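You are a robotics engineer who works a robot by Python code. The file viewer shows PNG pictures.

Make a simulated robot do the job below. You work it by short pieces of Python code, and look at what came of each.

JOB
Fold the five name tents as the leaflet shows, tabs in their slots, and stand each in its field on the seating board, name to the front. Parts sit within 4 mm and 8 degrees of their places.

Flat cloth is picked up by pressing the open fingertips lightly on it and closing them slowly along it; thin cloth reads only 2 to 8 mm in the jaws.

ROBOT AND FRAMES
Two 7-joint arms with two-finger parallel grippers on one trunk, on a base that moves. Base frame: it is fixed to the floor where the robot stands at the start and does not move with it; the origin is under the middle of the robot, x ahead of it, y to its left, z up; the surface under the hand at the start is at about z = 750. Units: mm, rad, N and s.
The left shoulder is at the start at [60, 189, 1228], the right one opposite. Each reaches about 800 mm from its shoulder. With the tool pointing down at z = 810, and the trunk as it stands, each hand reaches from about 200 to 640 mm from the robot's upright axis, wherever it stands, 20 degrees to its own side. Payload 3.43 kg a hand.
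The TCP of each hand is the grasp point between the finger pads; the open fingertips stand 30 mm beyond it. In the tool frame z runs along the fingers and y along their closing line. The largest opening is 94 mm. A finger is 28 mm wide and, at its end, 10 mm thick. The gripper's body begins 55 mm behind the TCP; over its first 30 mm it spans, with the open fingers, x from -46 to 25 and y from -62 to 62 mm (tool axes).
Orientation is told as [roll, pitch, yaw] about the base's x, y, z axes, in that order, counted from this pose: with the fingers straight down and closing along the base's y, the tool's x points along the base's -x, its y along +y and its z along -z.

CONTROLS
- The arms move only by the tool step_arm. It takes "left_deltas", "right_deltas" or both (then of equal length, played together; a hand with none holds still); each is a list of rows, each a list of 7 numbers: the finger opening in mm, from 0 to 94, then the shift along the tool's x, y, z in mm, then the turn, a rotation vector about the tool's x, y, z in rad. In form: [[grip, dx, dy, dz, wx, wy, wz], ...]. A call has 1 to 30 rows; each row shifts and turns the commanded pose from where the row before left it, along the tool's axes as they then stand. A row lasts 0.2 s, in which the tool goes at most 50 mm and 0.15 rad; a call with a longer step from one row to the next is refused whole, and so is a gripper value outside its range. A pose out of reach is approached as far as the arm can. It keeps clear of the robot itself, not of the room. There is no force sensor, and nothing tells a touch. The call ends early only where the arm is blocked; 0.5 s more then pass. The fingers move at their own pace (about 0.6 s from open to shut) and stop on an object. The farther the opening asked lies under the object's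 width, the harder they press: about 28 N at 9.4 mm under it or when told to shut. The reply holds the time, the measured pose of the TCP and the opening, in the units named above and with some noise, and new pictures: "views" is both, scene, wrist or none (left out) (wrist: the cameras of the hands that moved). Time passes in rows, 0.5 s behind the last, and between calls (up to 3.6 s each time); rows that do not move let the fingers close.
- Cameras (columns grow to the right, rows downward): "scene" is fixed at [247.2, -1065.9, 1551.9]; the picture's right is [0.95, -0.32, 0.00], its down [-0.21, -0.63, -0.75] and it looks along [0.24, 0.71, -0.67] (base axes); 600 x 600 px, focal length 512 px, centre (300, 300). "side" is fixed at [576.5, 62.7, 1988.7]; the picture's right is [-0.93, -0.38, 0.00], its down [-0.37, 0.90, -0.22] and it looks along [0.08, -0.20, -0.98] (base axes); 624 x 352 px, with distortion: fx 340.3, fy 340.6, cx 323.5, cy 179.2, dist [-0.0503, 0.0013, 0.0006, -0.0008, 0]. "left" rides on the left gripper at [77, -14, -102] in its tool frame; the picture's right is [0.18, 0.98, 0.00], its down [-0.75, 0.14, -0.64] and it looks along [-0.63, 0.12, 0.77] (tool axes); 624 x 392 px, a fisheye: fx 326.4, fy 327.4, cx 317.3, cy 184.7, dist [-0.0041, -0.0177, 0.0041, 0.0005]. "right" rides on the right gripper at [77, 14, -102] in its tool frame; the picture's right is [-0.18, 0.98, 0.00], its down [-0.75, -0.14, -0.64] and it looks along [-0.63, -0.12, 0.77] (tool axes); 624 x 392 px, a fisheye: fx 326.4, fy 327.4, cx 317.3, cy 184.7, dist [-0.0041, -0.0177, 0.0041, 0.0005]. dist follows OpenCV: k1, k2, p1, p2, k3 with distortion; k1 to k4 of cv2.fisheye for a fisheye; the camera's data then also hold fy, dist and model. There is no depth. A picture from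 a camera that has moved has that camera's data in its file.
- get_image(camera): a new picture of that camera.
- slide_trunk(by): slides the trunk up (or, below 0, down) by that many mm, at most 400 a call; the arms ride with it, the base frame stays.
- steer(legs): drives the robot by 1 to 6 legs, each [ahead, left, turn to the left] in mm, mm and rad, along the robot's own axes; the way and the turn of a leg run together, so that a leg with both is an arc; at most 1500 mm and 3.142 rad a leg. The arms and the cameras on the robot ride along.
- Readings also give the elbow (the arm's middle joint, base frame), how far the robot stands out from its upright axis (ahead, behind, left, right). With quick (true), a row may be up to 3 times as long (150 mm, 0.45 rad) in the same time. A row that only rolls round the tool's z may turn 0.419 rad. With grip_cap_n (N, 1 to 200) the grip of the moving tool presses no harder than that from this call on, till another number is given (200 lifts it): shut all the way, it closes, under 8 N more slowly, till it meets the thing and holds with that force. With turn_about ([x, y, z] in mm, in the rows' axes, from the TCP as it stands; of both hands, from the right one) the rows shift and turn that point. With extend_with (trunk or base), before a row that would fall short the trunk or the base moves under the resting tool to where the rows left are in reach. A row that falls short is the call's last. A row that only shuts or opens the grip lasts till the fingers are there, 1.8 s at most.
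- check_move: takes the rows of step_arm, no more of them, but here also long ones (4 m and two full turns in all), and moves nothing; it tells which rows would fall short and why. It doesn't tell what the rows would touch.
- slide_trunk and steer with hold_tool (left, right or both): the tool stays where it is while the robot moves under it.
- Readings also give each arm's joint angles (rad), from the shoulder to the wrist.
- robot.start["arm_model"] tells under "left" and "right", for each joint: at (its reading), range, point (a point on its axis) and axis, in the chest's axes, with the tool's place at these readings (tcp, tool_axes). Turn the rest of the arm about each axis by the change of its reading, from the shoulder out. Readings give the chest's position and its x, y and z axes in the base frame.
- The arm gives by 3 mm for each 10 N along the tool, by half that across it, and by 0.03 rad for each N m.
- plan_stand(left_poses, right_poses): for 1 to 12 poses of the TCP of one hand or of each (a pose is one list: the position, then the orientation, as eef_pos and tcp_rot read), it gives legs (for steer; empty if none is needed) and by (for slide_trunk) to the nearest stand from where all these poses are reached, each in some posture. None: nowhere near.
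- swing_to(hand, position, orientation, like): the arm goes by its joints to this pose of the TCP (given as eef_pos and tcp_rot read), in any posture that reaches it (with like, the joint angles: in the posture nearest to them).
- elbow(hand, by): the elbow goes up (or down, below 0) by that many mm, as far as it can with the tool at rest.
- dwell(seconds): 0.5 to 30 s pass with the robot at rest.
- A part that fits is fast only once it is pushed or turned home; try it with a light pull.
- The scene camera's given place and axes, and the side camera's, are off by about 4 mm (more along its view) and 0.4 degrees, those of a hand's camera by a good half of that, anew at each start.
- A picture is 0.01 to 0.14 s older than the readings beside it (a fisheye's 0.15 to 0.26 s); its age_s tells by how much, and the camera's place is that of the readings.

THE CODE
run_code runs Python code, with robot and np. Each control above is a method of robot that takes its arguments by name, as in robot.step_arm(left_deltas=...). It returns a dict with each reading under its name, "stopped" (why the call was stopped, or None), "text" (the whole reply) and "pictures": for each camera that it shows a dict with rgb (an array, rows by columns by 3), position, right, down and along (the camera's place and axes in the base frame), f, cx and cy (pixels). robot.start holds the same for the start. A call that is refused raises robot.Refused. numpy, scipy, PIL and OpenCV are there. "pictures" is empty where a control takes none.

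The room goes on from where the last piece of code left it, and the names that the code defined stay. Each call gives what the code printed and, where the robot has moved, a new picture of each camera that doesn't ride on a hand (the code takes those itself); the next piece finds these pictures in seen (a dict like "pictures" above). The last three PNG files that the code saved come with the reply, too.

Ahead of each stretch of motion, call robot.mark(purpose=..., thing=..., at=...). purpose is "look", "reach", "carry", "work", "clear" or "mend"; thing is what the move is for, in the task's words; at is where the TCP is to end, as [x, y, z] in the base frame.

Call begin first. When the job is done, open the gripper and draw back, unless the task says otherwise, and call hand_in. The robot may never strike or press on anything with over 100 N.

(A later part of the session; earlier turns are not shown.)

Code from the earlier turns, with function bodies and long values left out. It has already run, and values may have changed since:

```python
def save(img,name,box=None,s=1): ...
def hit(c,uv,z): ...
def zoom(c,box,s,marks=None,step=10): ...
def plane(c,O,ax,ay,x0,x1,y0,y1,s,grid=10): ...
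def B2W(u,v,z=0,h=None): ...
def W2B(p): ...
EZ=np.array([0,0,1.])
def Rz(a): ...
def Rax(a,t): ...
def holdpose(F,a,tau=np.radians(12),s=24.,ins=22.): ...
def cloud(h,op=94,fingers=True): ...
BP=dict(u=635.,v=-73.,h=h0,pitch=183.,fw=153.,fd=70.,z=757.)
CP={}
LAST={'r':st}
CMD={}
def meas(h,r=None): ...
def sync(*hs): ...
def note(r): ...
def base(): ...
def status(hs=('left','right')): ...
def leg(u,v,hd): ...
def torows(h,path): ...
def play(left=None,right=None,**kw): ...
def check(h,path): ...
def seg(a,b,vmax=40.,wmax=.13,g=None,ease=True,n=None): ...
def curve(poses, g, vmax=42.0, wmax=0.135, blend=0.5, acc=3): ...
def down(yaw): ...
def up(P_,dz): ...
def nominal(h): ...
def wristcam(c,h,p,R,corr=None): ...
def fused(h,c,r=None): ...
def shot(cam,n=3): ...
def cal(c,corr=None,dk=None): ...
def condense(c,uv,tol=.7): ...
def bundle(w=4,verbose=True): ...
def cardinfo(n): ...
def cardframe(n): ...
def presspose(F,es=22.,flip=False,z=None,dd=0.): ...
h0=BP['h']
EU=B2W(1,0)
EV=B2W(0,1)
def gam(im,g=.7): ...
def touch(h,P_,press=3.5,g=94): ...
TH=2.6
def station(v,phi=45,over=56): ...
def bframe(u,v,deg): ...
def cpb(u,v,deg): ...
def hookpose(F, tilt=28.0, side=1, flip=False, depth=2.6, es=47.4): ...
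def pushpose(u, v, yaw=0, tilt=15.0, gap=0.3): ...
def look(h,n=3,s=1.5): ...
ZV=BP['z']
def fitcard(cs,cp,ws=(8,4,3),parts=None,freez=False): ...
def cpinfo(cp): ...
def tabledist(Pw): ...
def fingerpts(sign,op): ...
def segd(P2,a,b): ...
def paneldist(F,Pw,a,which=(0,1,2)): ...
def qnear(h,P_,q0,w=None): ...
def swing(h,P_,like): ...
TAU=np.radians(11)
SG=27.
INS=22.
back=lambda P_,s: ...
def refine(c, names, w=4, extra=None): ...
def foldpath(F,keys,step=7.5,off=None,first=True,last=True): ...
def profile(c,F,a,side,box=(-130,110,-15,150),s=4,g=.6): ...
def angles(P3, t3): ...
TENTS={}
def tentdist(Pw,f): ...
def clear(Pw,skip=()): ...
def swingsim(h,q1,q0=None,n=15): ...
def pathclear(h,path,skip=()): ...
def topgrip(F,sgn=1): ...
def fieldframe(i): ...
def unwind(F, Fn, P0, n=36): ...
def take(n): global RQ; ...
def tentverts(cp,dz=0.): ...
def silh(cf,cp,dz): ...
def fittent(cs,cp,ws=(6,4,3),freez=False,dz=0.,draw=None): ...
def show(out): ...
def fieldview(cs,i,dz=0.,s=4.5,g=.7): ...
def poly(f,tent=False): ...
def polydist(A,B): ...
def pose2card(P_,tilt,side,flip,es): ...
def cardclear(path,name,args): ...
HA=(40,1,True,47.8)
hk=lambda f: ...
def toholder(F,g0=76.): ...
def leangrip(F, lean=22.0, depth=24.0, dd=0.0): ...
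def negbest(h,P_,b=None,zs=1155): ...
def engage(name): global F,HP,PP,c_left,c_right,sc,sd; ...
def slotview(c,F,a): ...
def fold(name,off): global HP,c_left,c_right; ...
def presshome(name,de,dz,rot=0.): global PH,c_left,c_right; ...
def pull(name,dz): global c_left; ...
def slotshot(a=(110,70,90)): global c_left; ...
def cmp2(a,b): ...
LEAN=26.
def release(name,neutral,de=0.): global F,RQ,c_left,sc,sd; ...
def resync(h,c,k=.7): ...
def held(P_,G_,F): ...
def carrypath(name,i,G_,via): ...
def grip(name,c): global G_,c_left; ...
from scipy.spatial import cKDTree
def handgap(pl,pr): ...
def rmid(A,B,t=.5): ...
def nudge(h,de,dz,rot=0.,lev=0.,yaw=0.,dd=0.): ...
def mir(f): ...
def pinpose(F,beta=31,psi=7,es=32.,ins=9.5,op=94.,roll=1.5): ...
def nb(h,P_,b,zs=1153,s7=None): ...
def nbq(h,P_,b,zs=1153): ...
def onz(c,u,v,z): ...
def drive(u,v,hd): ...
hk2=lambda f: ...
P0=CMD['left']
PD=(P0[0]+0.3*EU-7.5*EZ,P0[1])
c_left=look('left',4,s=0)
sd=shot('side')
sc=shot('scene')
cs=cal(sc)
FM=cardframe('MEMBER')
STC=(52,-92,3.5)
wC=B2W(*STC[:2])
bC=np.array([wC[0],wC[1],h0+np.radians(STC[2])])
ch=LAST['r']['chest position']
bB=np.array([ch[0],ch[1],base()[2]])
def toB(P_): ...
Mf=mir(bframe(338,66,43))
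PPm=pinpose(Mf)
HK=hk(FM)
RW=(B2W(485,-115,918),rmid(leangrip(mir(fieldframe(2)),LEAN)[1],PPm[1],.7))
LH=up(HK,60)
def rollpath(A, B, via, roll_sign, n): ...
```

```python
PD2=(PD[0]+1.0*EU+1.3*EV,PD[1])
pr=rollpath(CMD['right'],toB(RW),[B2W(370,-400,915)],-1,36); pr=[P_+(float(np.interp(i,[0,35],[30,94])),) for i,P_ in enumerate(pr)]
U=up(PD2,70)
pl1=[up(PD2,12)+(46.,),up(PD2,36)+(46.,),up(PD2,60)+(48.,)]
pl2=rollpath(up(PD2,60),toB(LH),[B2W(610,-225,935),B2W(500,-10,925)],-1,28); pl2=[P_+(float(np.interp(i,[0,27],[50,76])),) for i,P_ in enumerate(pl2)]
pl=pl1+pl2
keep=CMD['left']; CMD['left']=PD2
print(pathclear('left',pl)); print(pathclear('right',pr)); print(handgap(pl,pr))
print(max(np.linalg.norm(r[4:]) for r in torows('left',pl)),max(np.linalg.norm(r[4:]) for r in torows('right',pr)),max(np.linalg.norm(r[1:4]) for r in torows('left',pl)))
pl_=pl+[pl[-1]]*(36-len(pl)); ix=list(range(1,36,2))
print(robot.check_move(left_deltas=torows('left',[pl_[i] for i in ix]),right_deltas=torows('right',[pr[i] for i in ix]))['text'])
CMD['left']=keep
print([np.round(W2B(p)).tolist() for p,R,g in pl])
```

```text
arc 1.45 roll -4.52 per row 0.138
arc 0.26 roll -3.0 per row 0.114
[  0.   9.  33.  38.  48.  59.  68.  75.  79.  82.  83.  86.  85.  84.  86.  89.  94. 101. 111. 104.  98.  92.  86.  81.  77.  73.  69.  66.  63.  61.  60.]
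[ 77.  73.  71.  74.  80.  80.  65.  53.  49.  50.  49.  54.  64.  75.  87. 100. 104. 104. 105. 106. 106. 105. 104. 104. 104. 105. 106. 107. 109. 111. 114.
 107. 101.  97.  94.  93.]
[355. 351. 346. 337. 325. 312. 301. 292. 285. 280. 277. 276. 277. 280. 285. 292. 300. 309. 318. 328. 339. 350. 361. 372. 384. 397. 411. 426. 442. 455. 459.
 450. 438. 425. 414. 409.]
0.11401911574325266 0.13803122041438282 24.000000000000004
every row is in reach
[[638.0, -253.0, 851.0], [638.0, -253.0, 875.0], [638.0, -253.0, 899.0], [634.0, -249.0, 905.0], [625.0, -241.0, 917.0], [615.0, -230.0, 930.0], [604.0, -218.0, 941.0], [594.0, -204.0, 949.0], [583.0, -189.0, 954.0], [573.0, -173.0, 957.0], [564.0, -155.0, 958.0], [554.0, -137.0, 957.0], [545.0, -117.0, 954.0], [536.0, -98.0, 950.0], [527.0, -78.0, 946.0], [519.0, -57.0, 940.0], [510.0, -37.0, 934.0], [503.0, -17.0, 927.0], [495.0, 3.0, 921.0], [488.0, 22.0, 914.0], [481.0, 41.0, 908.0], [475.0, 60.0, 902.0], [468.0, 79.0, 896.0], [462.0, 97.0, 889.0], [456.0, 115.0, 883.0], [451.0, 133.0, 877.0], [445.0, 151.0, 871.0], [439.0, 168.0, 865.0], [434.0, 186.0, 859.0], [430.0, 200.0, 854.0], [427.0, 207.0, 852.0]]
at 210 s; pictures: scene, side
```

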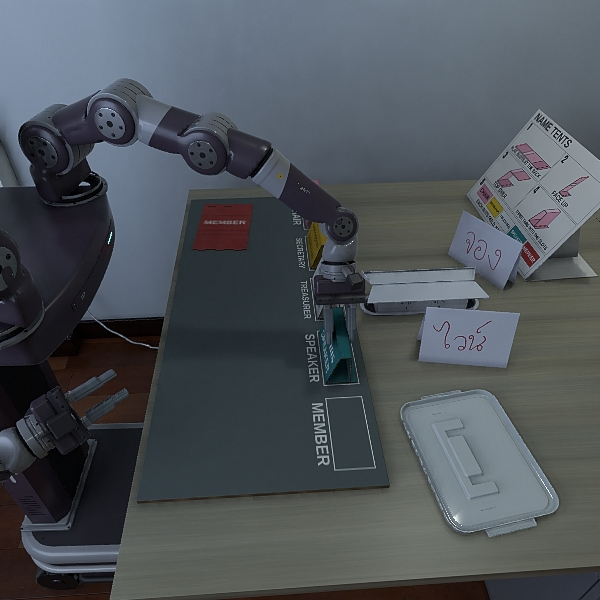

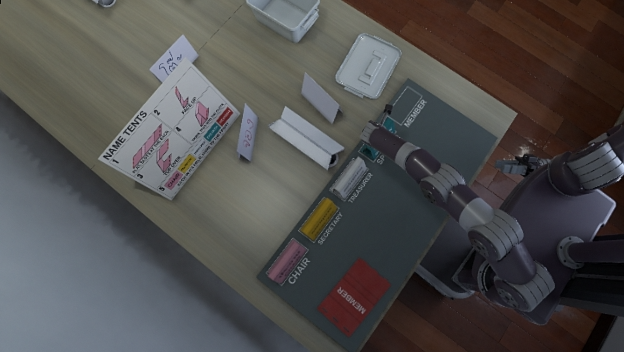

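```python
def eased(D,t0,t1,n):
    ts=np.cumsum(np.minimum(1,np.minimum(np.arange(n)+1,n-np.arange(n))/2.5)); ts=t0+(t1-t0)*ts/ts[-1]
    return [D[max(0,int(round(t*len(D)))-1)] for t in ts]
D=rollpath(CMD['right'],toB(RW),[B2W(370,-400,915)],-1,2000)
pr=[P_+(float(np.interp(i,[0,29],[30,94])),) for i,P_ in enumerate(eased(D,0,.85,30))]; RQ=[P_+(94.,) for P_ in eased(D,.85,1,7)]
pl2=rollpath(up(PD2,60),toB(LH),[B2W(610,-225,930),B2W(500,-10,920)],-1,27); pl=pl1+[P_+(float(np.interp(i,[0,26],[50,76])),) for i,P_ in enumerate(pl2)]
print(max(np.linalg.norm(r[4:]) for r in torows('right',pr)),handgap(pl,pr).min(),pathclear('left',pl)[2:].min(),pathclear('right',pr).min())
assert max(np.linalg.norm(r[4:]) for r in torows('right',pr))<.15
play(left=[PD2+(0.,)])
robot.mark(purpose='clear',thing='SPEAKER tent',at=up(PD2,60)[0].tolist())
play(left=[PD2+(46.,)],grip_cap_n=200)
robot.mark(purpose='reach',thing='slots of the MEMBER card',at=HK[0].tolist())
play(pl,pr); status()
sc=shot('scene'); sd=shot('side'); save(fieldview([sd,sc],3),'a.png'); print(leg(*STC))
```

```text
arc 1.45 roll -4.52 per row 0.002
arc 0.26 roll -3.0 per row 0.119
0.14256163029802918 277.0 33.0 49.0
left uvz [425.7 205.1 851.9] dev [-1.7 -1.8  0.3] rot dev [-1. -1. -0.] w 75.6 q [ 0.87  1.06  0.41  1.03 -2.77 -1.27  0.34]
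right uvz [ 451.5 -321.1  920.6] dev [2.  1.9 0.5] rot dev [-5.  3.  6.] w 94.0 q [ 0.19  0.6   0.71  1.51 -2.09 -1.06 -2.25]
t 218.6 base [  46. -211.] -2.2 chest z 1150.7
[7.101284387000398, 119.43608423357972, 0.0988137485270375]
at 219 s; pictures: scene, side, a.png
```

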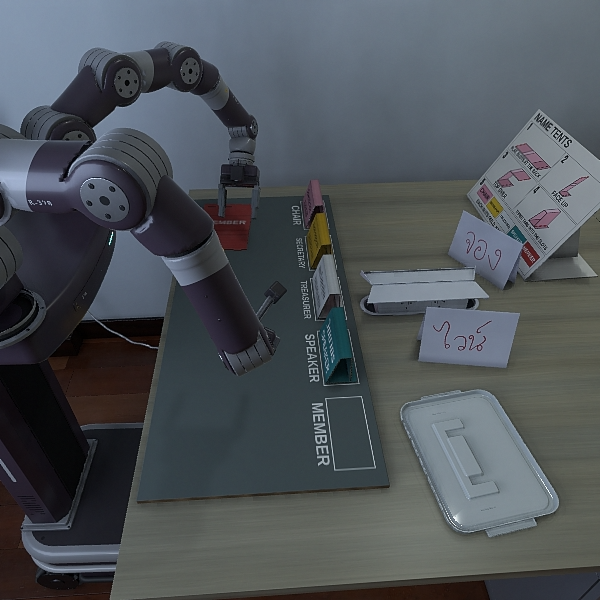

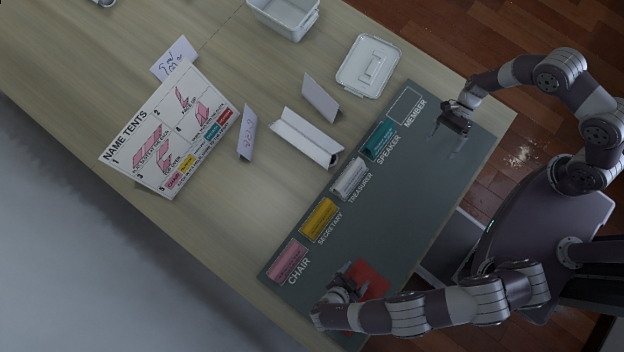

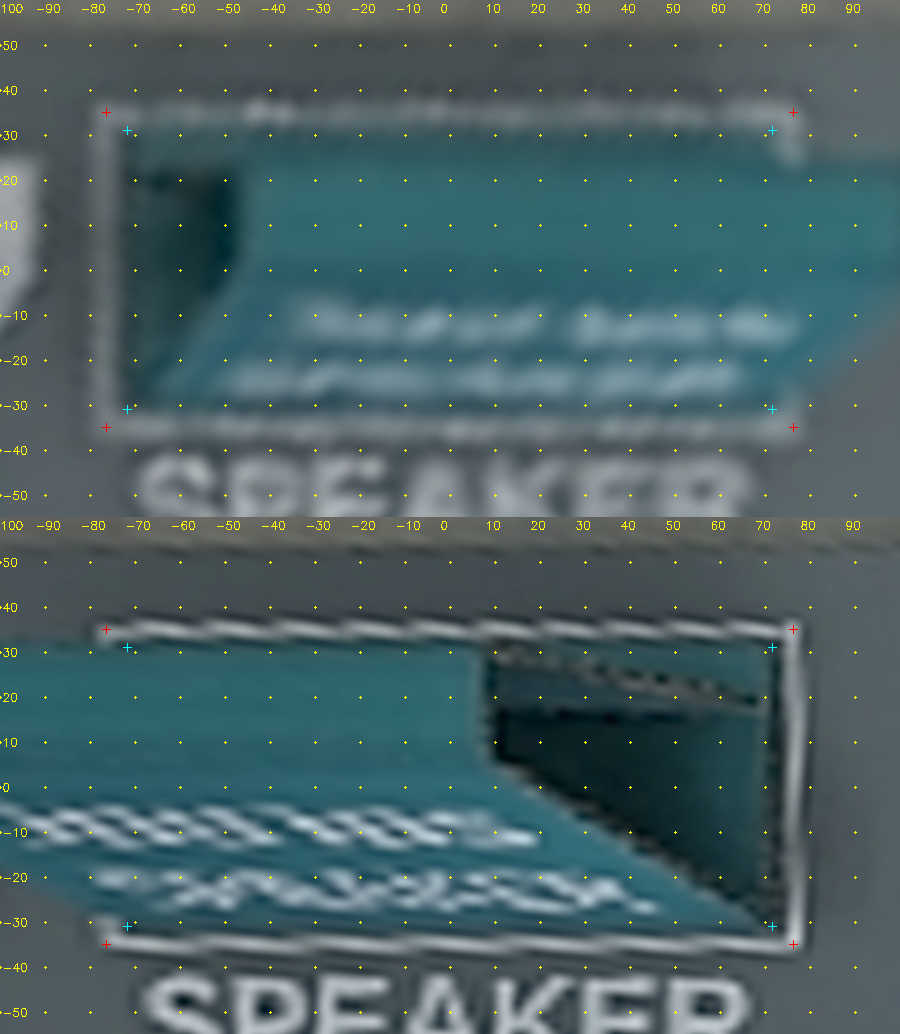

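```python
def chestpose():
    r=LAST['r']; A=np.array(r['chest axes']); return np.array([r['chest position'][0],r['chest position'][1],np.arctan2(A[0][1],A[0][0])])
def drive(u,v,hd):
    global RQ
    b0=chestpose(); r=note(robot.steer(legs=[leg(u,v,hd)])); b1=chestpose(); print(r.get('stopped'),np.round(W2B(np.r_[b1[:2],0]),1),np.degrees(b1[2]-h0))
    Rr=Rz(b1[2]-b0[2]); tf=lambda p,R:(np.r_[b1[:2],0]+Rr@(p-np.r_[b0[:2],0]),Rr@R)
    for h in ('left','right'): CMD[h]=tf(*CMD[h])
    RQ=[tf(p,R)+(g,) for p,R,g in RQ]; status()
print(chestpose(),base())
drive(47,-88,3.5)
c_left=look('left'); c_right=look('right'); sc=shot('scene'); sd=shot('side')
show(fitcard([cal(c_left)],CP['MEMBER'],ws=(6,4,3),freez=True))
refine(c_left,['MEMBER']); print('tool by picture - cmd',np.round(W2B(cal(c_left)['tp'][0]-CMD['left'][0]),1))
```

```text
[  -3.2        -219.4          -0.29170582] [-8.6, -216.3, -0.293]
None [ 53.6 -90.5   0. ] 3.7610833547640543
left uvz [380.5 363.9 853.7] dev [-3.4 -1.7  2.1] rot dev [ 0. -2. -0.] w 75.6 q [ 0.87  1.06  0.41  1.04 -2.77 -1.26  0.34]
right uvz [ 459.1 -158.6  919.9] dev [-0.8  0.8 -0.2] rot dev [-6.  1.  7.] w 94.0 q [ 0.19  0.6   0.71  1.51 -2.09 -1.06 -2.25]
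t 220.5 base [ 53. -91.] 3.8 chest z 1149.3
left tool-cmd [-3.3 -1.8  1.1] [-0. -1.  1.]
right tool-cmd [-0.5  0.3  0.1] [-6.  1.  5.]
([380.7, 304.5], 85.6) (10, 0.76, 0.22)
refine 14 [1.6 3.  0.1] [3.6 1.8 3.4] 2.55
tool by picture - cmd [-1.7  1.2  1.2]
at 220 s; pictures: scene, side, left.png, right.png
```

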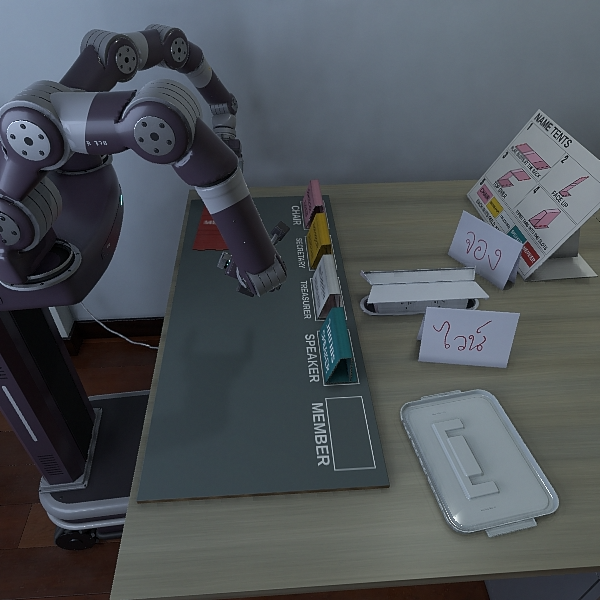

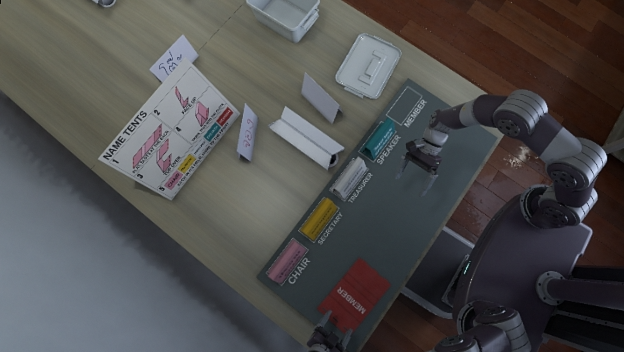

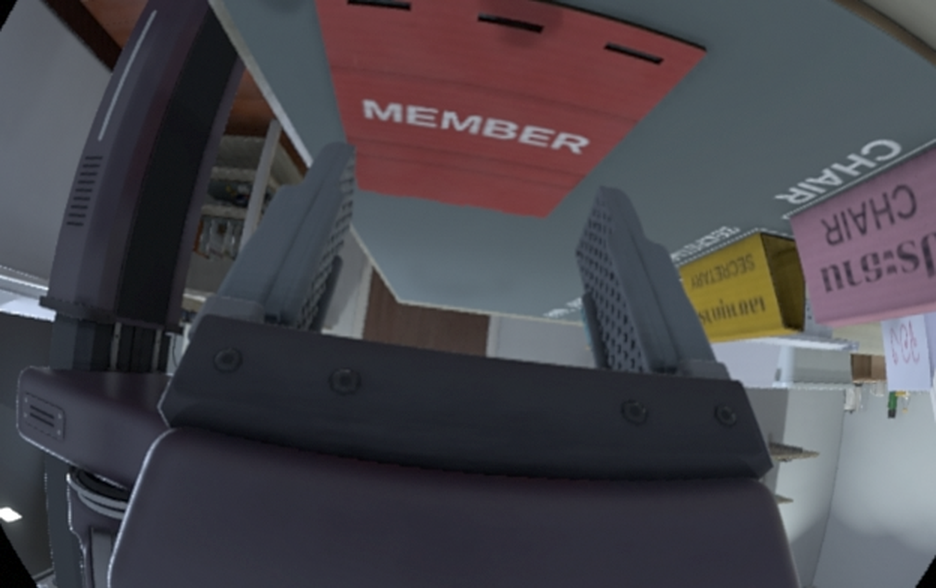

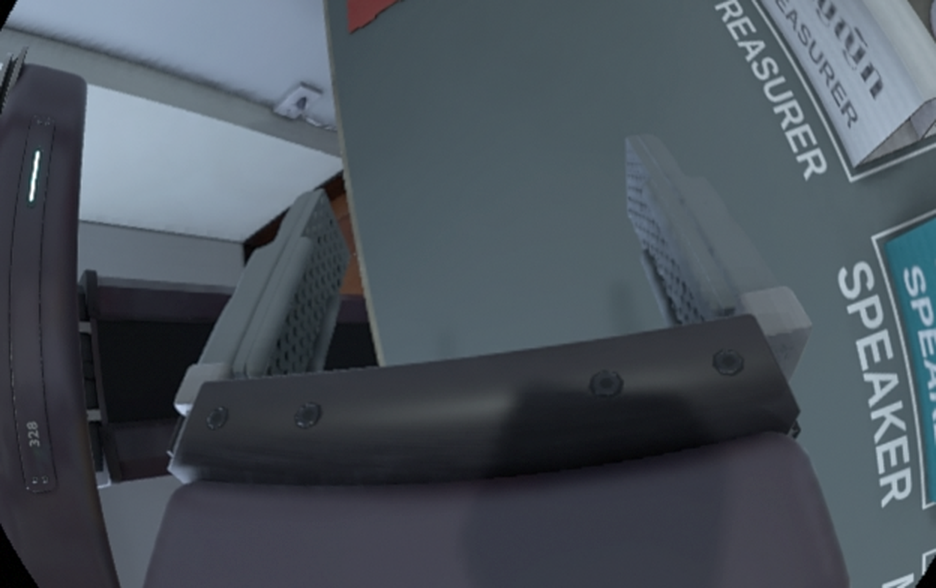

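```python
resync('left',c_left,.9)
pl=curve([CMD['left'],up(HK,12)],76.,vmax=13)
print(len(pl),check('left',pl+[HK+(76.,)]),pathclear('right',RQ))
robot.mark(purpose='reach',thing='slots of the MEMBER card',at=HK[0].tolist())
play(pl,take(7)); status()
c_left=look('left'); show(fitcard([cal(c_left)],CP['MEMBER'],ws=(6,4,3),freez=True))
refine(c_left,['MEMBER']); print('tool by picture - cmd',np.round(W2B(cal(c_left)['tp'][0]-CMD['left'][0]),1))
C1,e,d=FM; save(gam(plane(cal(c_left),C1+EZ*(ZV+TH-C1[2]),d,-e,-90,90,-75,20,7,10)),'a.png')
```

```text
6 every row is in reach [104. 100.  95.  92.  90.  91.  90.]
left uvz [384.2 361.2 803.7] dev [-1.9 -2.8  0.1] rot dev [ 0. -2.  3.] w 75.6 q [ 0.86  1.21  0.39  0.93 -2.76 -1.24  0.33]
right uvz [ 485.9 -111.7  919.6] dev [1.5 1.4 1.6] rot dev [-6.  3.  2.] w 94.0 q [ 0.01  0.71  0.64  1.27 -2.28 -1.14 -2.58]
t 222.2 base [ 53. -91.] 3.8 chest z 1149.3
left tool-cmd [-1.8 -2.1  0.6] [-1. -1.  5.]
([381.2, 304.5], 85.8) (10, 0.47, 0.13)
refine 16 [-0.8  3.1 -0.5] [ -5.1 -14.8   0.9] 1.98
tool by picture - cmd [-2.6  1.   0.1]
at 222 s; pictures: scene, side, left.png, a.png
```

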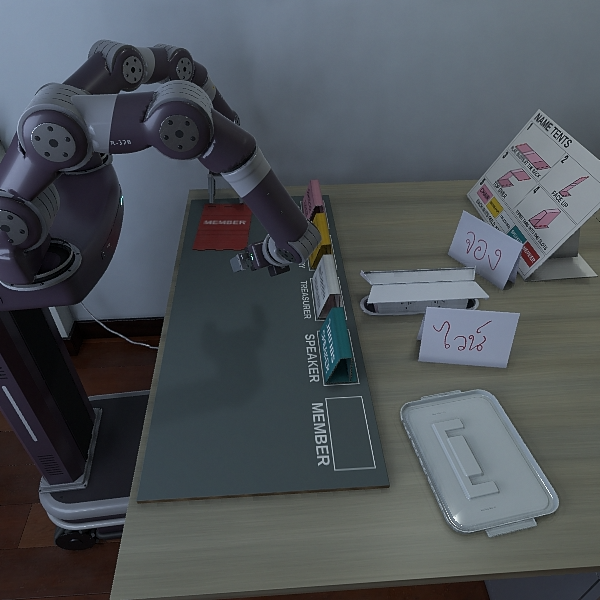

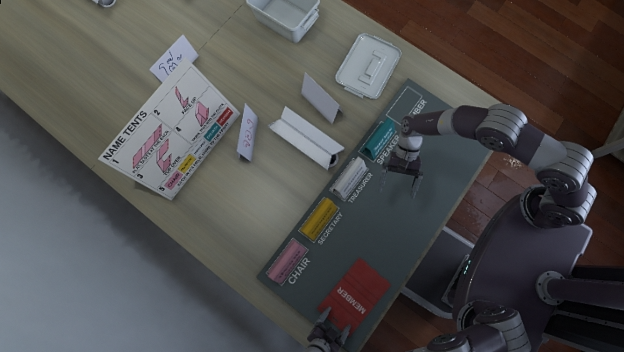

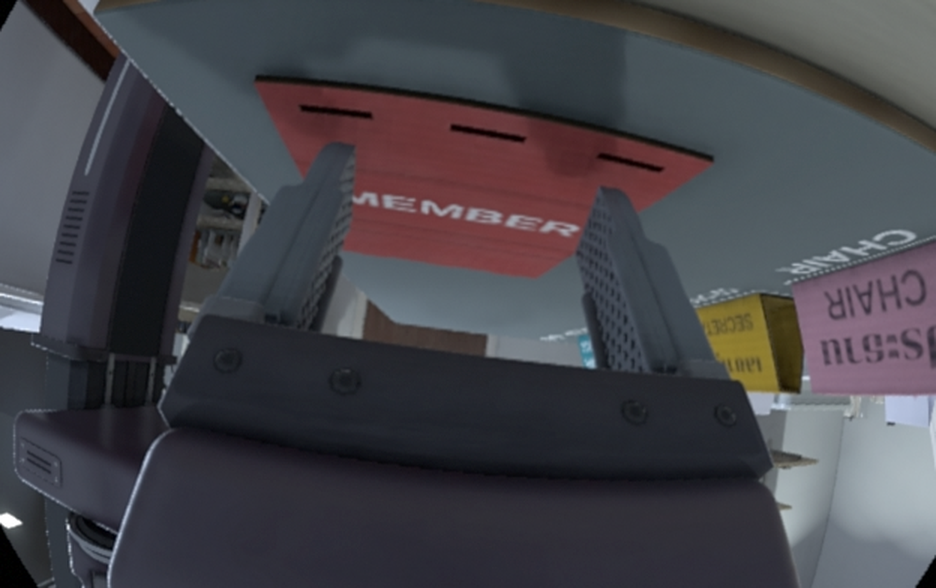

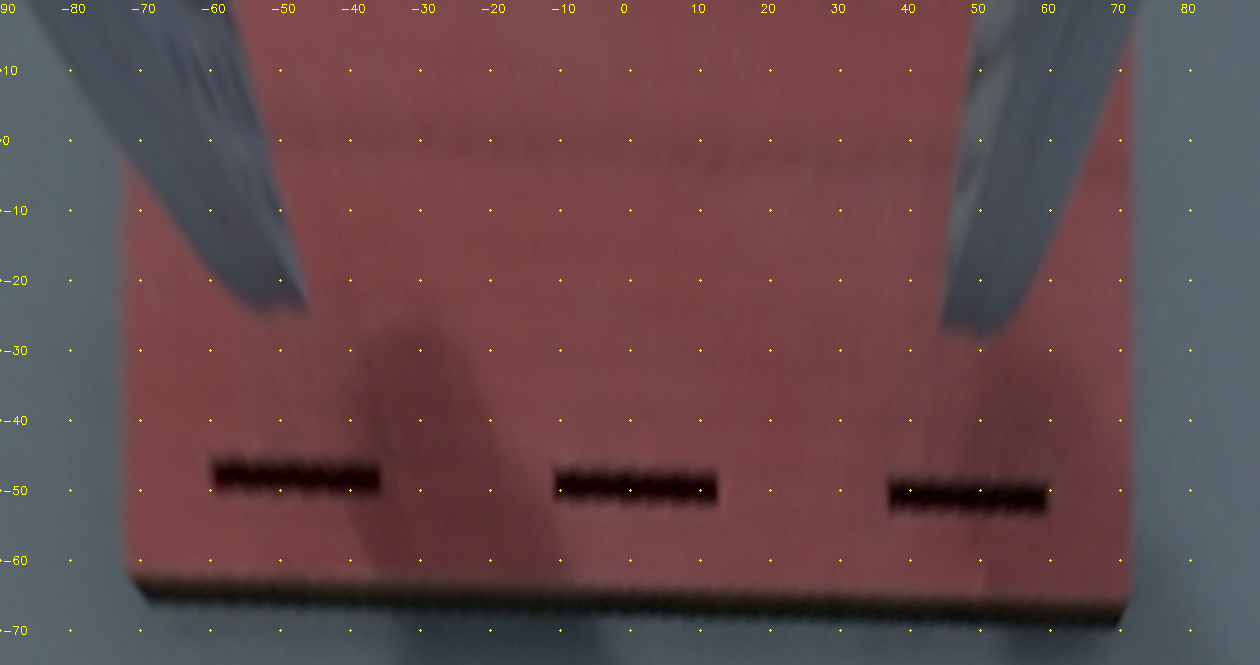

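```python
CMD['left']=(CMD['left'][0]-.8*EU+1.0*EV+.3*EZ,CMD['left'][1])
play(left=curve([CMD['left'],HK],76.,vmax=6)); status(['left']); c_left=look('left',s=0)
show(fitcard([cal(c_left)],cpb(381.2,304.5,85.8),ws=(4,3),freez=True))
save(gam(zoom(c_left,(140,50,490,170),4)),'a.png')
keys=[FM,bframe(372,190,68),bframe(337,68,42)]
path=curve([hk(f) for f in keys],76.,vmax=22,wmax=.08,blend=.5)
cardclear(path,'MEMBER',HA); print(len(path),check('left',path),handgap(path,[CMD['right']+(94.,)]))
```

```text
left uvz [384.9 361.2 792.9] dev [-1.3 -2.8  1.3] rot dev [-2.  0.  5.] w 75.3 q [ 0.86  1.25  0.38  0.91 -2.76 -1.24  0.33]
t 223.2 base [ 53. -91.] 3.8 chest z 1149.4
left tool-cmd [-0.6 -2.3  1.8] [-2.  0.  5.]
([381.3, 304.2], 86.2) (10, 0.51, -2.8)
   SECRETARY 146   CHAIR 142   TREASURER 181   SPEAKER 293  lowest base corner u 288
14 every row is in reach [414. 399. 378. 354. 330. 306. 282. 259. 237. 216. 196. 177. 165. 159.]
at 223 s; pictures: scene, side, a.png
```

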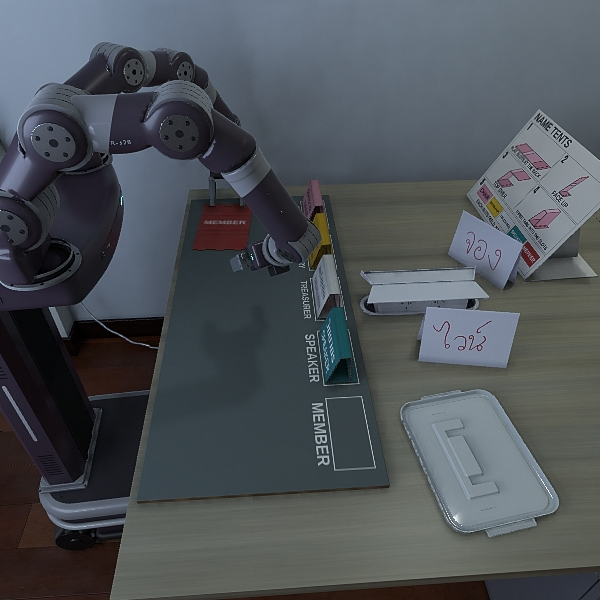

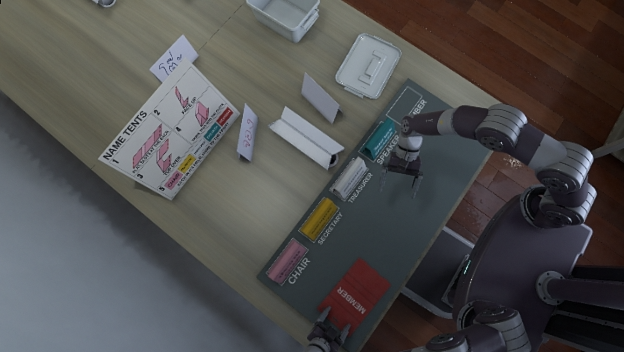

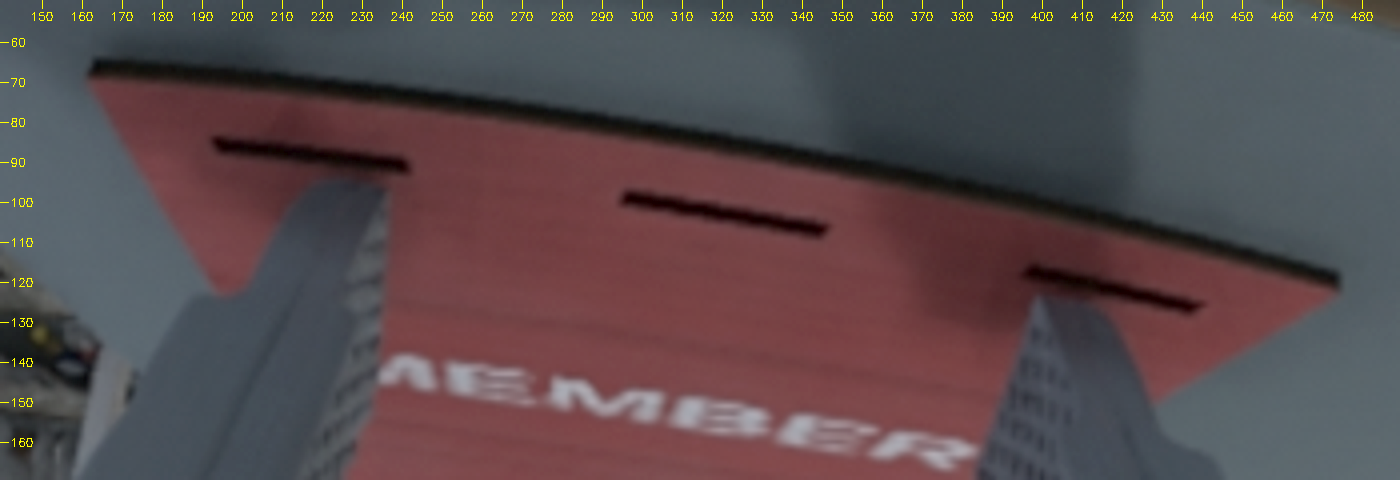

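```python
CMD['left']=(CMD['left'][0]+4.2*EZ,CMD['left'][1])
play(left=seg(CMD['left'],HK,n=2,g=76.,ease=False)); status(['left']); c_left=look('left',s=0)
show(fitcard([cal(c_left)],cpb(381.2,304.5,85.8),ws=(4,3),freez=True))
save(gam(zoom(c_left,(140,50,490,170),4)),'a.png')
```

```text
left uvz [385.  361.2 792.4] dev [-1.2 -2.8  0.8] rot dev [-2.  1.  4.] w 75.2 q [ 0.86  1.26  0.37  0.9  -2.76 -1.25  0.34]
t 223.8 base [ 53. -91.] 3.8 chest z 1149.2
left tool-cmd [-0.7 -1.7  1.5] [-1.  2.  4.]
([381.2, 304.1], 86.3) (10, 0.78, -1.36)
at 224 s; pictures: scene, side, a.png
```

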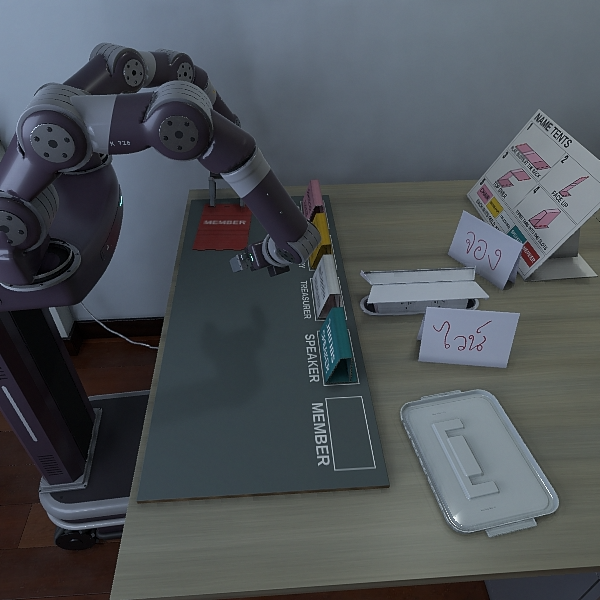

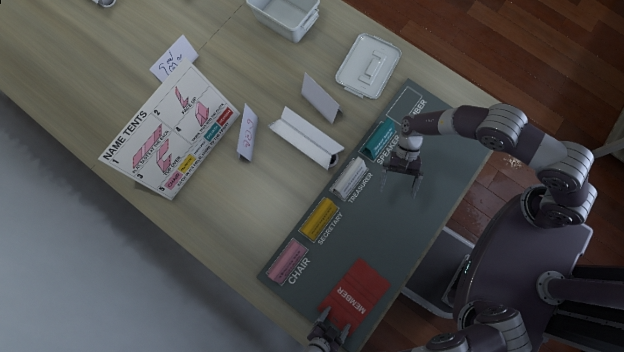

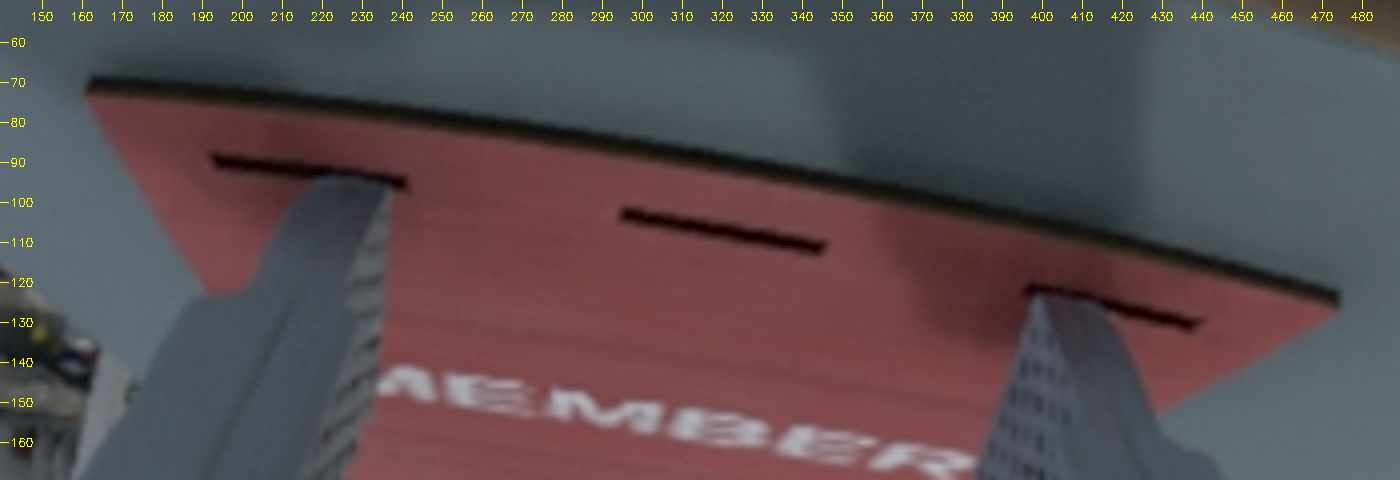

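```python
e=FM[1]; P0=CMD['left']
play(left=[(P0[0]+1.0*e+2*EZ,P0[1],76.),(P0[0]+2.2*e+1*EZ,P0[1],76.),(P0[0]+2.2*e-.3*EZ,P0[1],76.)]); status(['left']); c_left=look('left',s=0)
show(fitcard([cal(c_left)],cpb(381.2,304.5,85.8),ws=(4,3),freez=True))
save(gam(zoom(c_left,(140,50,490,170),4)),'a.png')
```

```text
left uvz [385.8 363.7 792.3] dev [-0.5 -2.5  1. ] rot dev [-3.  1.  3.] w 75.9 q [ 0.86  1.28  0.37  0.88 -2.76 -1.25  0.34]
t 224.7 base [ 53. -91.] 3.8 chest z 1149.0
left tool-cmd [-0.2 -2.2  0.7] [-3.  1.  3.]
([381.0, 304.2], 85.8) (8, 0.55, -0.77)
at 225 s; pictures: scene, side, a.png
```

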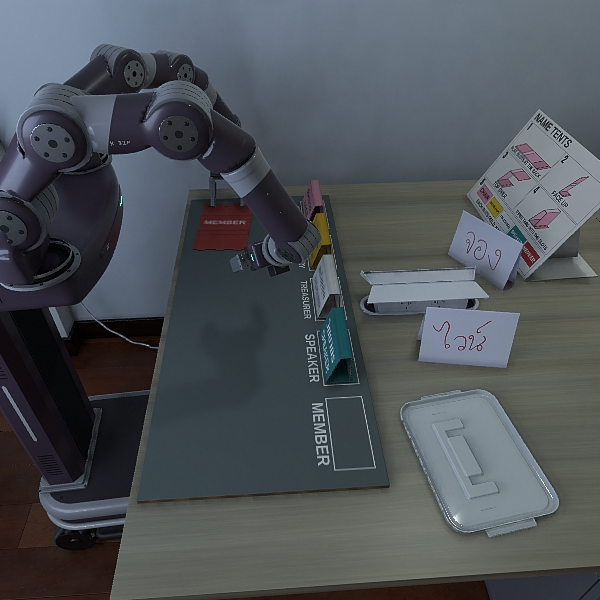

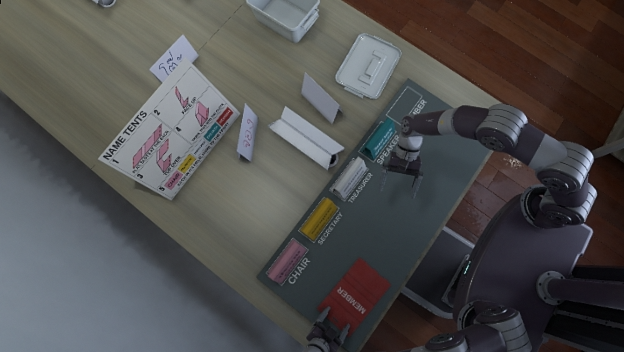

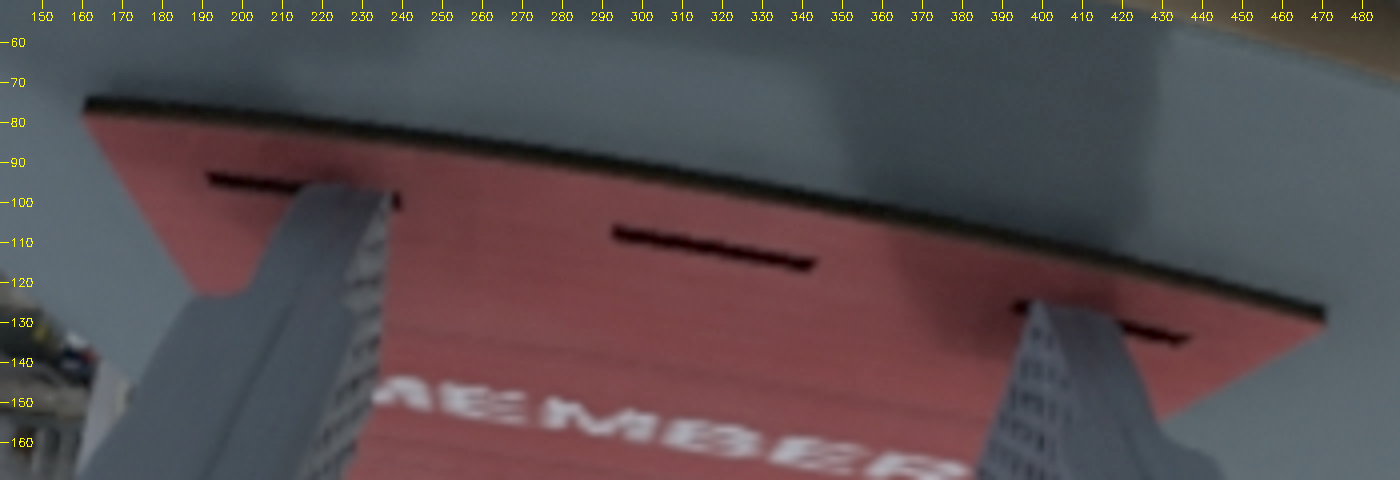

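```python
play(left=[up(CMD['left'],2.5)+(76.,)]); status(['left']); c_left=look('left',s=0)
show(fitcard([cal(c_left)],cpb(381.2,304.5,85.8),ws=(4,3),freez=True))
save(gam(zoom(c_left,(140,50,490,170),4)),'a.png')
```

```text
left uvz [385.8 363.7 792.2] dev [-0.5 -2.5 -1.6] rot dev [-2.  2.  3.] w 75.9 q [ 0.86  1.27  0.37  0.89 -2.76 -1.25  0.34]
t 225.1 base [ 53. -91.] 3.8 chest z 1149.6
left tool-cmd [-0.2 -2.2 -2. ] [-2.  2.  3.]
([380.9, 304.1], 85.7) (8, 0.47, -0.49)
at 225 s; pictures: scene, side, a.png
```

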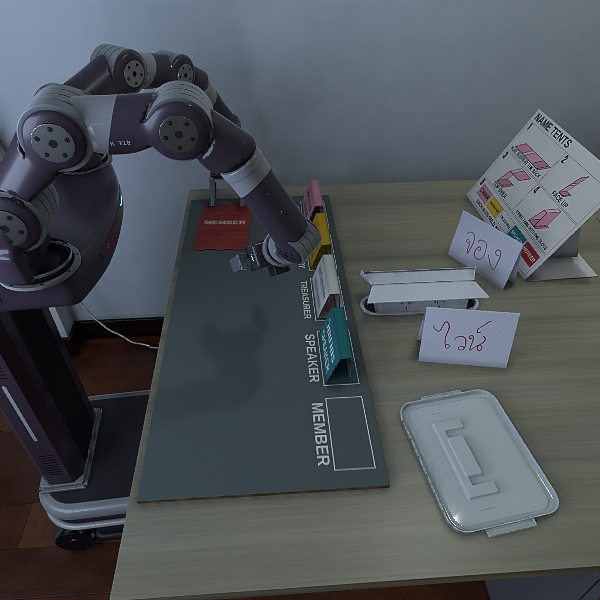

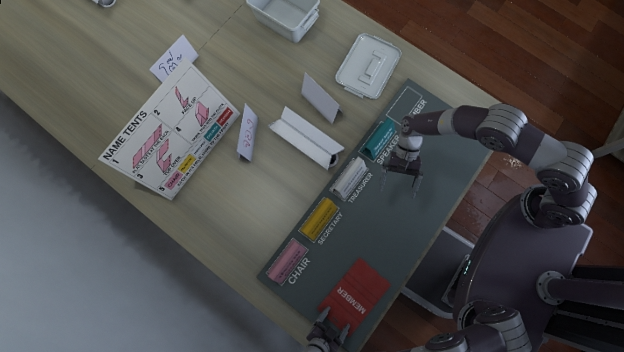

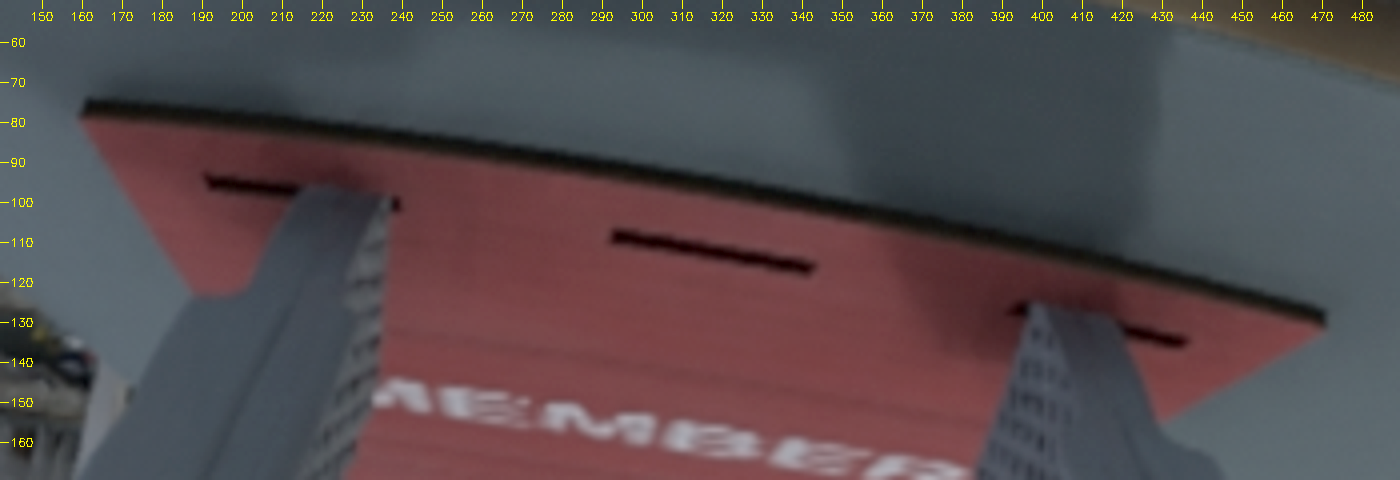

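```python
dz=CMD['left'][0][2]-HK[0][2]+.3
keys=[bframe(372,190,68),bframe(336,68,42)]
path=curve([CMD['left']]+[up(hk(f),dz) for f in keys],76.,vmax=20,wmax=.07,blend=.5)
t=check('left',path); print(len(path),t); assert 'every' in t
robot.mark(purpose='carry',thing='MEMBER card to the folding place at the table edge',at=path[-1][0].tolist())
r=play(left=path); status()
c_left=look('left'); c_right=look('right'); sc=shot('scene'); sd=shot('side')
f=pose2card(c_left['tool'],*HA); cp=np.r_[f[0][:2],np.arctan2(f[1][1],f[1][0])]; print(cpinfo(cp))
for c in (c_left,c_right,sc,sd): show(fitcard([cal(c)],cp))
```

```text
16 every row is in reach
left uvz [377.9 101.7 793.9] dev [-0.  -4.  -0.2] rot dev [-8. -8.  2.] w 75.7 q [ 0.17  0.94  0.65  1.31 -2.73 -0.92  0.13]
right uvz [ 485.5 -113.   920.2] dev [1.1 0.2 2.2] rot dev [-8.  2.  4.] w 94.0 q [ 0.01  0.71  0.64  1.28 -2.28 -1.14 -2.58]
t 228.8 base [ 53. -91.] 3.8 chest z 1149.6
left tool-cmd [ 0.9 -3.7 -0.2] [-9. -8.  3.]
right tool-cmd [0.9 0.  1.9] [-7.  3.  3.]
([337.7, 63.4], 43.0)
([337.0, 63.9], 44.0) (9, 0.63, 0.0)
([339.0, 65.5], 44.5) (5, 0.13, 0.0)
([339.2, 64.5], 44.2) (10, 0.9, 0.0)
([339.2, 64.1], 43.7) (8, 1.09, 0.0)
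at 229 s; pictures: scene, side, left.png, right.png
```

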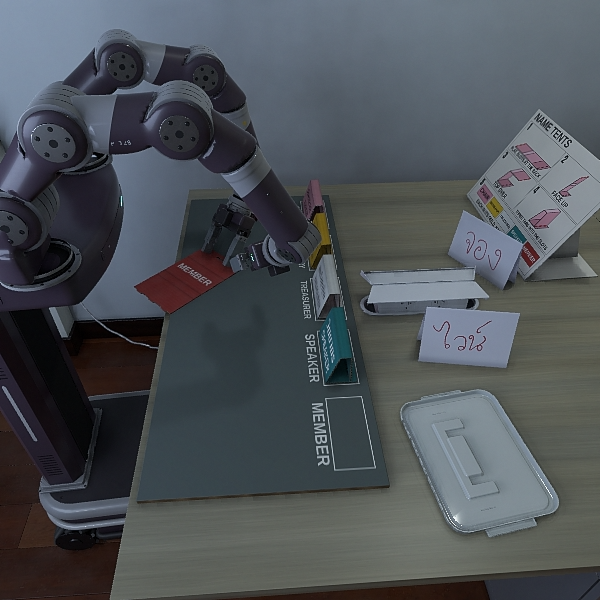

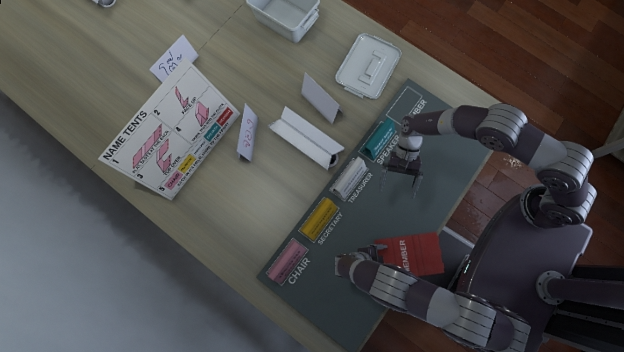

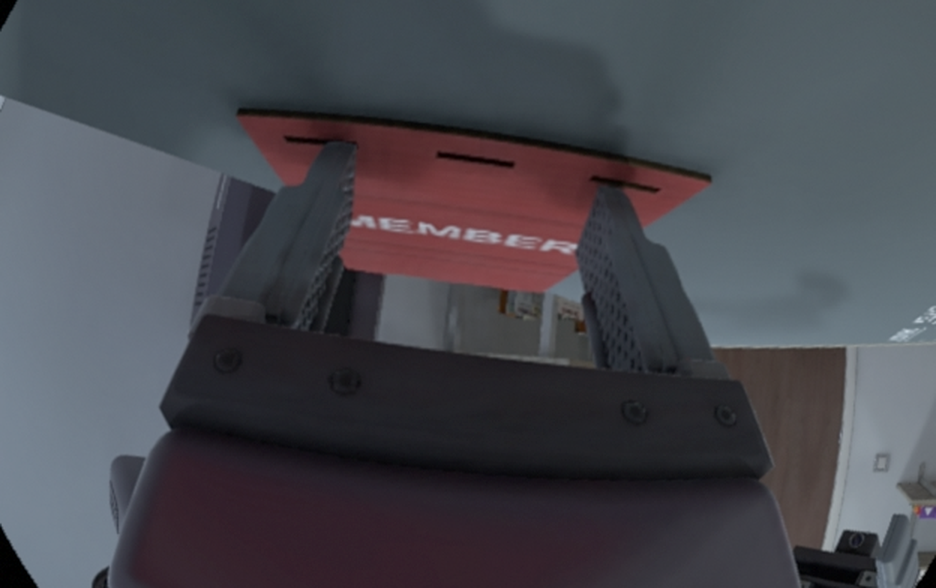

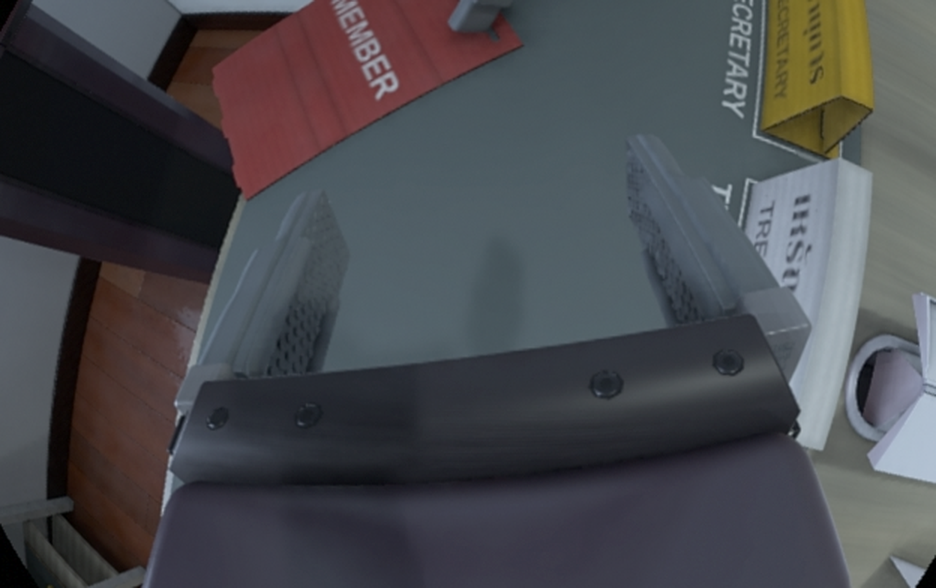

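```python
CP['MEMBER']=show(fitcard([cal(c) for c in (c_right,sc,sd)],cpb(339.2,64.6,44.2),ws=(4,3)))
F=mir(cardframe('MEMBER')); HP=holdpose(F,(0,0,0),TAU,SG,INS)
print('table clearance',tabledist(cloud('left',30)@HP[1].T+HP[0]))
V=tentverts(CP['TREASURER']); V2=tentverts(CP['SECRETARY'])
def surf(V): return np.vstack([np.linspace(np.linspace(V[0,i],V[0,i+1],12),np.linspace(V[1,i],V[1,i+1],12),40).reshape(-1,3) for i in range(V.shape[1]-1)])
TS=np.vstack([surf(V.reshape(2,-1,3)),surf(V2.reshape(2,-1,3))]); tree=cKDTree(TS)
for be in (31,33,35):
    P_=pinpose(F,beta=be); W_=P_[0]-205*P_[1][:,2]
    print(be,np.round(W2B(W_)),'centre to tent',round(tree.query(W_)[0]),'cloud',round(tree.query(cloud('right')@P_[1].T+P_[0])[0].min()),nbq('right',P_,base()))
save(gam(zoom(sc,(200,160,360,320),6),.6),'a.png')
```

```text
([339.0, 65.3], 44.5) (22, 0.88, 0.0)
table clearance 21.07688495198954
31 [562. -81. 897.] centre to tent 95 cloud 42 [-0.35, 1.37, 0.58, 0.57, -2.07, -1.26, -2.53, 0.48]
33 [559. -78. 904.] centre to tent 101 cloud 45 [-0.36, 1.33, 0.61, 0.57, -2.08, -1.23, -2.52, 0.49]
35 [556. -74. 910.] centre to tent 108 cloud 48 [-0.37, 1.29, 0.65, 0.57, -2.1, -1.19, -2.5, 0.5]
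at 229 s; pictures: a.png
```

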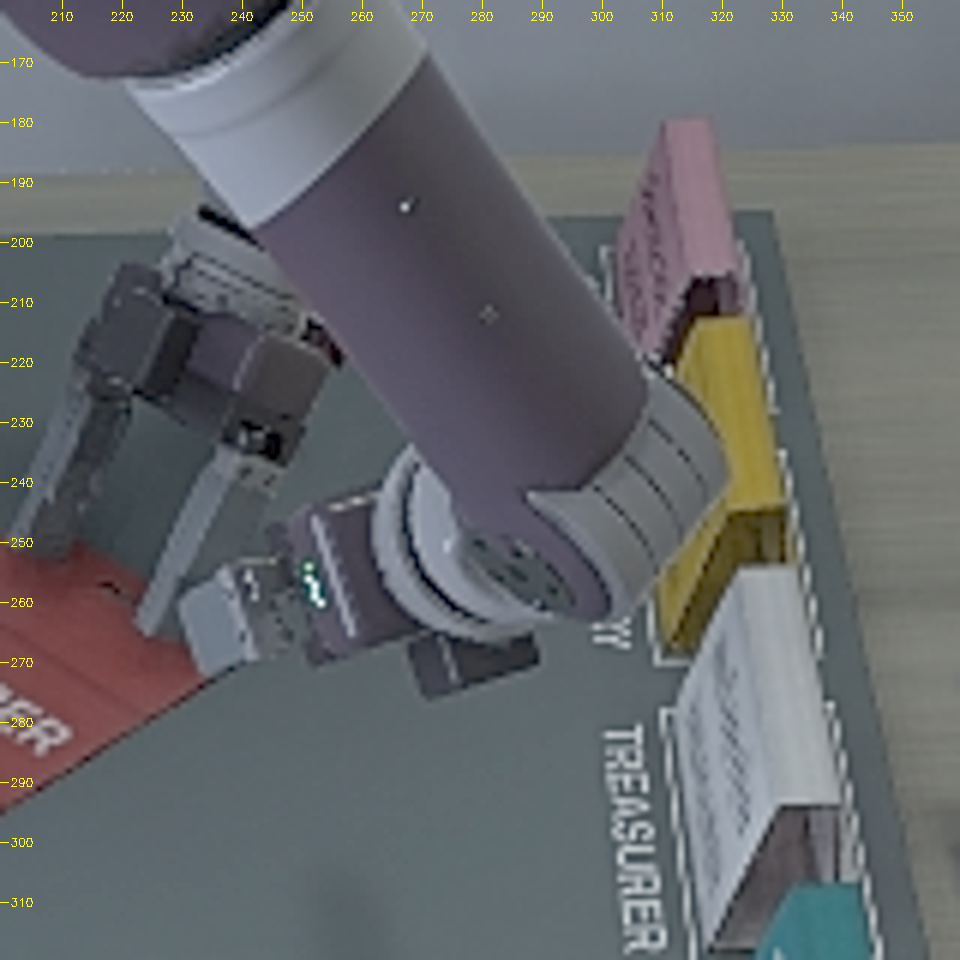

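```python
PP=pinpose(F); CMD['left']=(CMD['left'][0]-2.5*EV-2*EZ,CMD['left'][1])
A=up(CMD['left'],45); B=up(back(HP,38),95); M=((A[0]+B[0])/2+45*EV+40*EZ,rmid(A[1],B[1]))
pl=[(a,b,76. if i<2 else 30.) for i,(a,b,g) in enumerate(curve([CMD['left'],A,M,B],76.,blend=.4))]
pr=curve([CMD['right'],up(back(PP,20),62),up(PP,40)],94,vmax=20); pr=[CMD['right']+(94.,)]*max(0,len(pl)-len(pr))+pr
hg=handgap(pl,pr); print(len(pl),len(pr),hg,pathclear('left',pl),pathclear('right',pr))
t=robot.check_move(left_deltas=torows('left',pl+[pl[-1]]*(len(pr)-len(pl))),right_deltas=torows('right',pr))['text']; print(t)
assert 'every' in t and hg.min()>80 and pathclear('right',pr).min()>35
robot.mark(purpose='reach',thing='hold down the base and take the back panel of MEMBER',at=HP[0].tolist())
play(pl,pr); status()
c_left=look('left'); c_right=look('right'); sc=shot('scene'); sd=shot('side')
for c in (c_right,c_left,sc,sd): show(fitcard([cal(c)],CP['MEMBER'],ws=(5,3)))
show(fitcard([cal(c_right)],CP['MEMBER'],ws=(4,3),freez=True))
```

```text
15 15 [155. 158. 175. 184. 182. 176. 171. 166. 158. 154. 157. 165. 177. 183. 186.] [14. 40. 51. 57. 63. 70. 78. 84. 81. 80. 81. 84. 82. 80. 80.] [90. 90. 87. 83. 77. 71. 66. 61. 57. 53. 49. 45. 37. 32. 30.]
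every row is in reach
Traceback (most recent call last):
  File "code137", line 8, in <module>
    assert 'every' in t and hg.min()>80 and pathclear('right',pr).min()>35
           ^^^^^^^^^^^^^^^^^^^^^^^^^^^^^^^^^^^^^^^^^^^^^^^^^^^^^^^^^^^^^^^
AssertionError
at 229 s; pictures: scene, side
```

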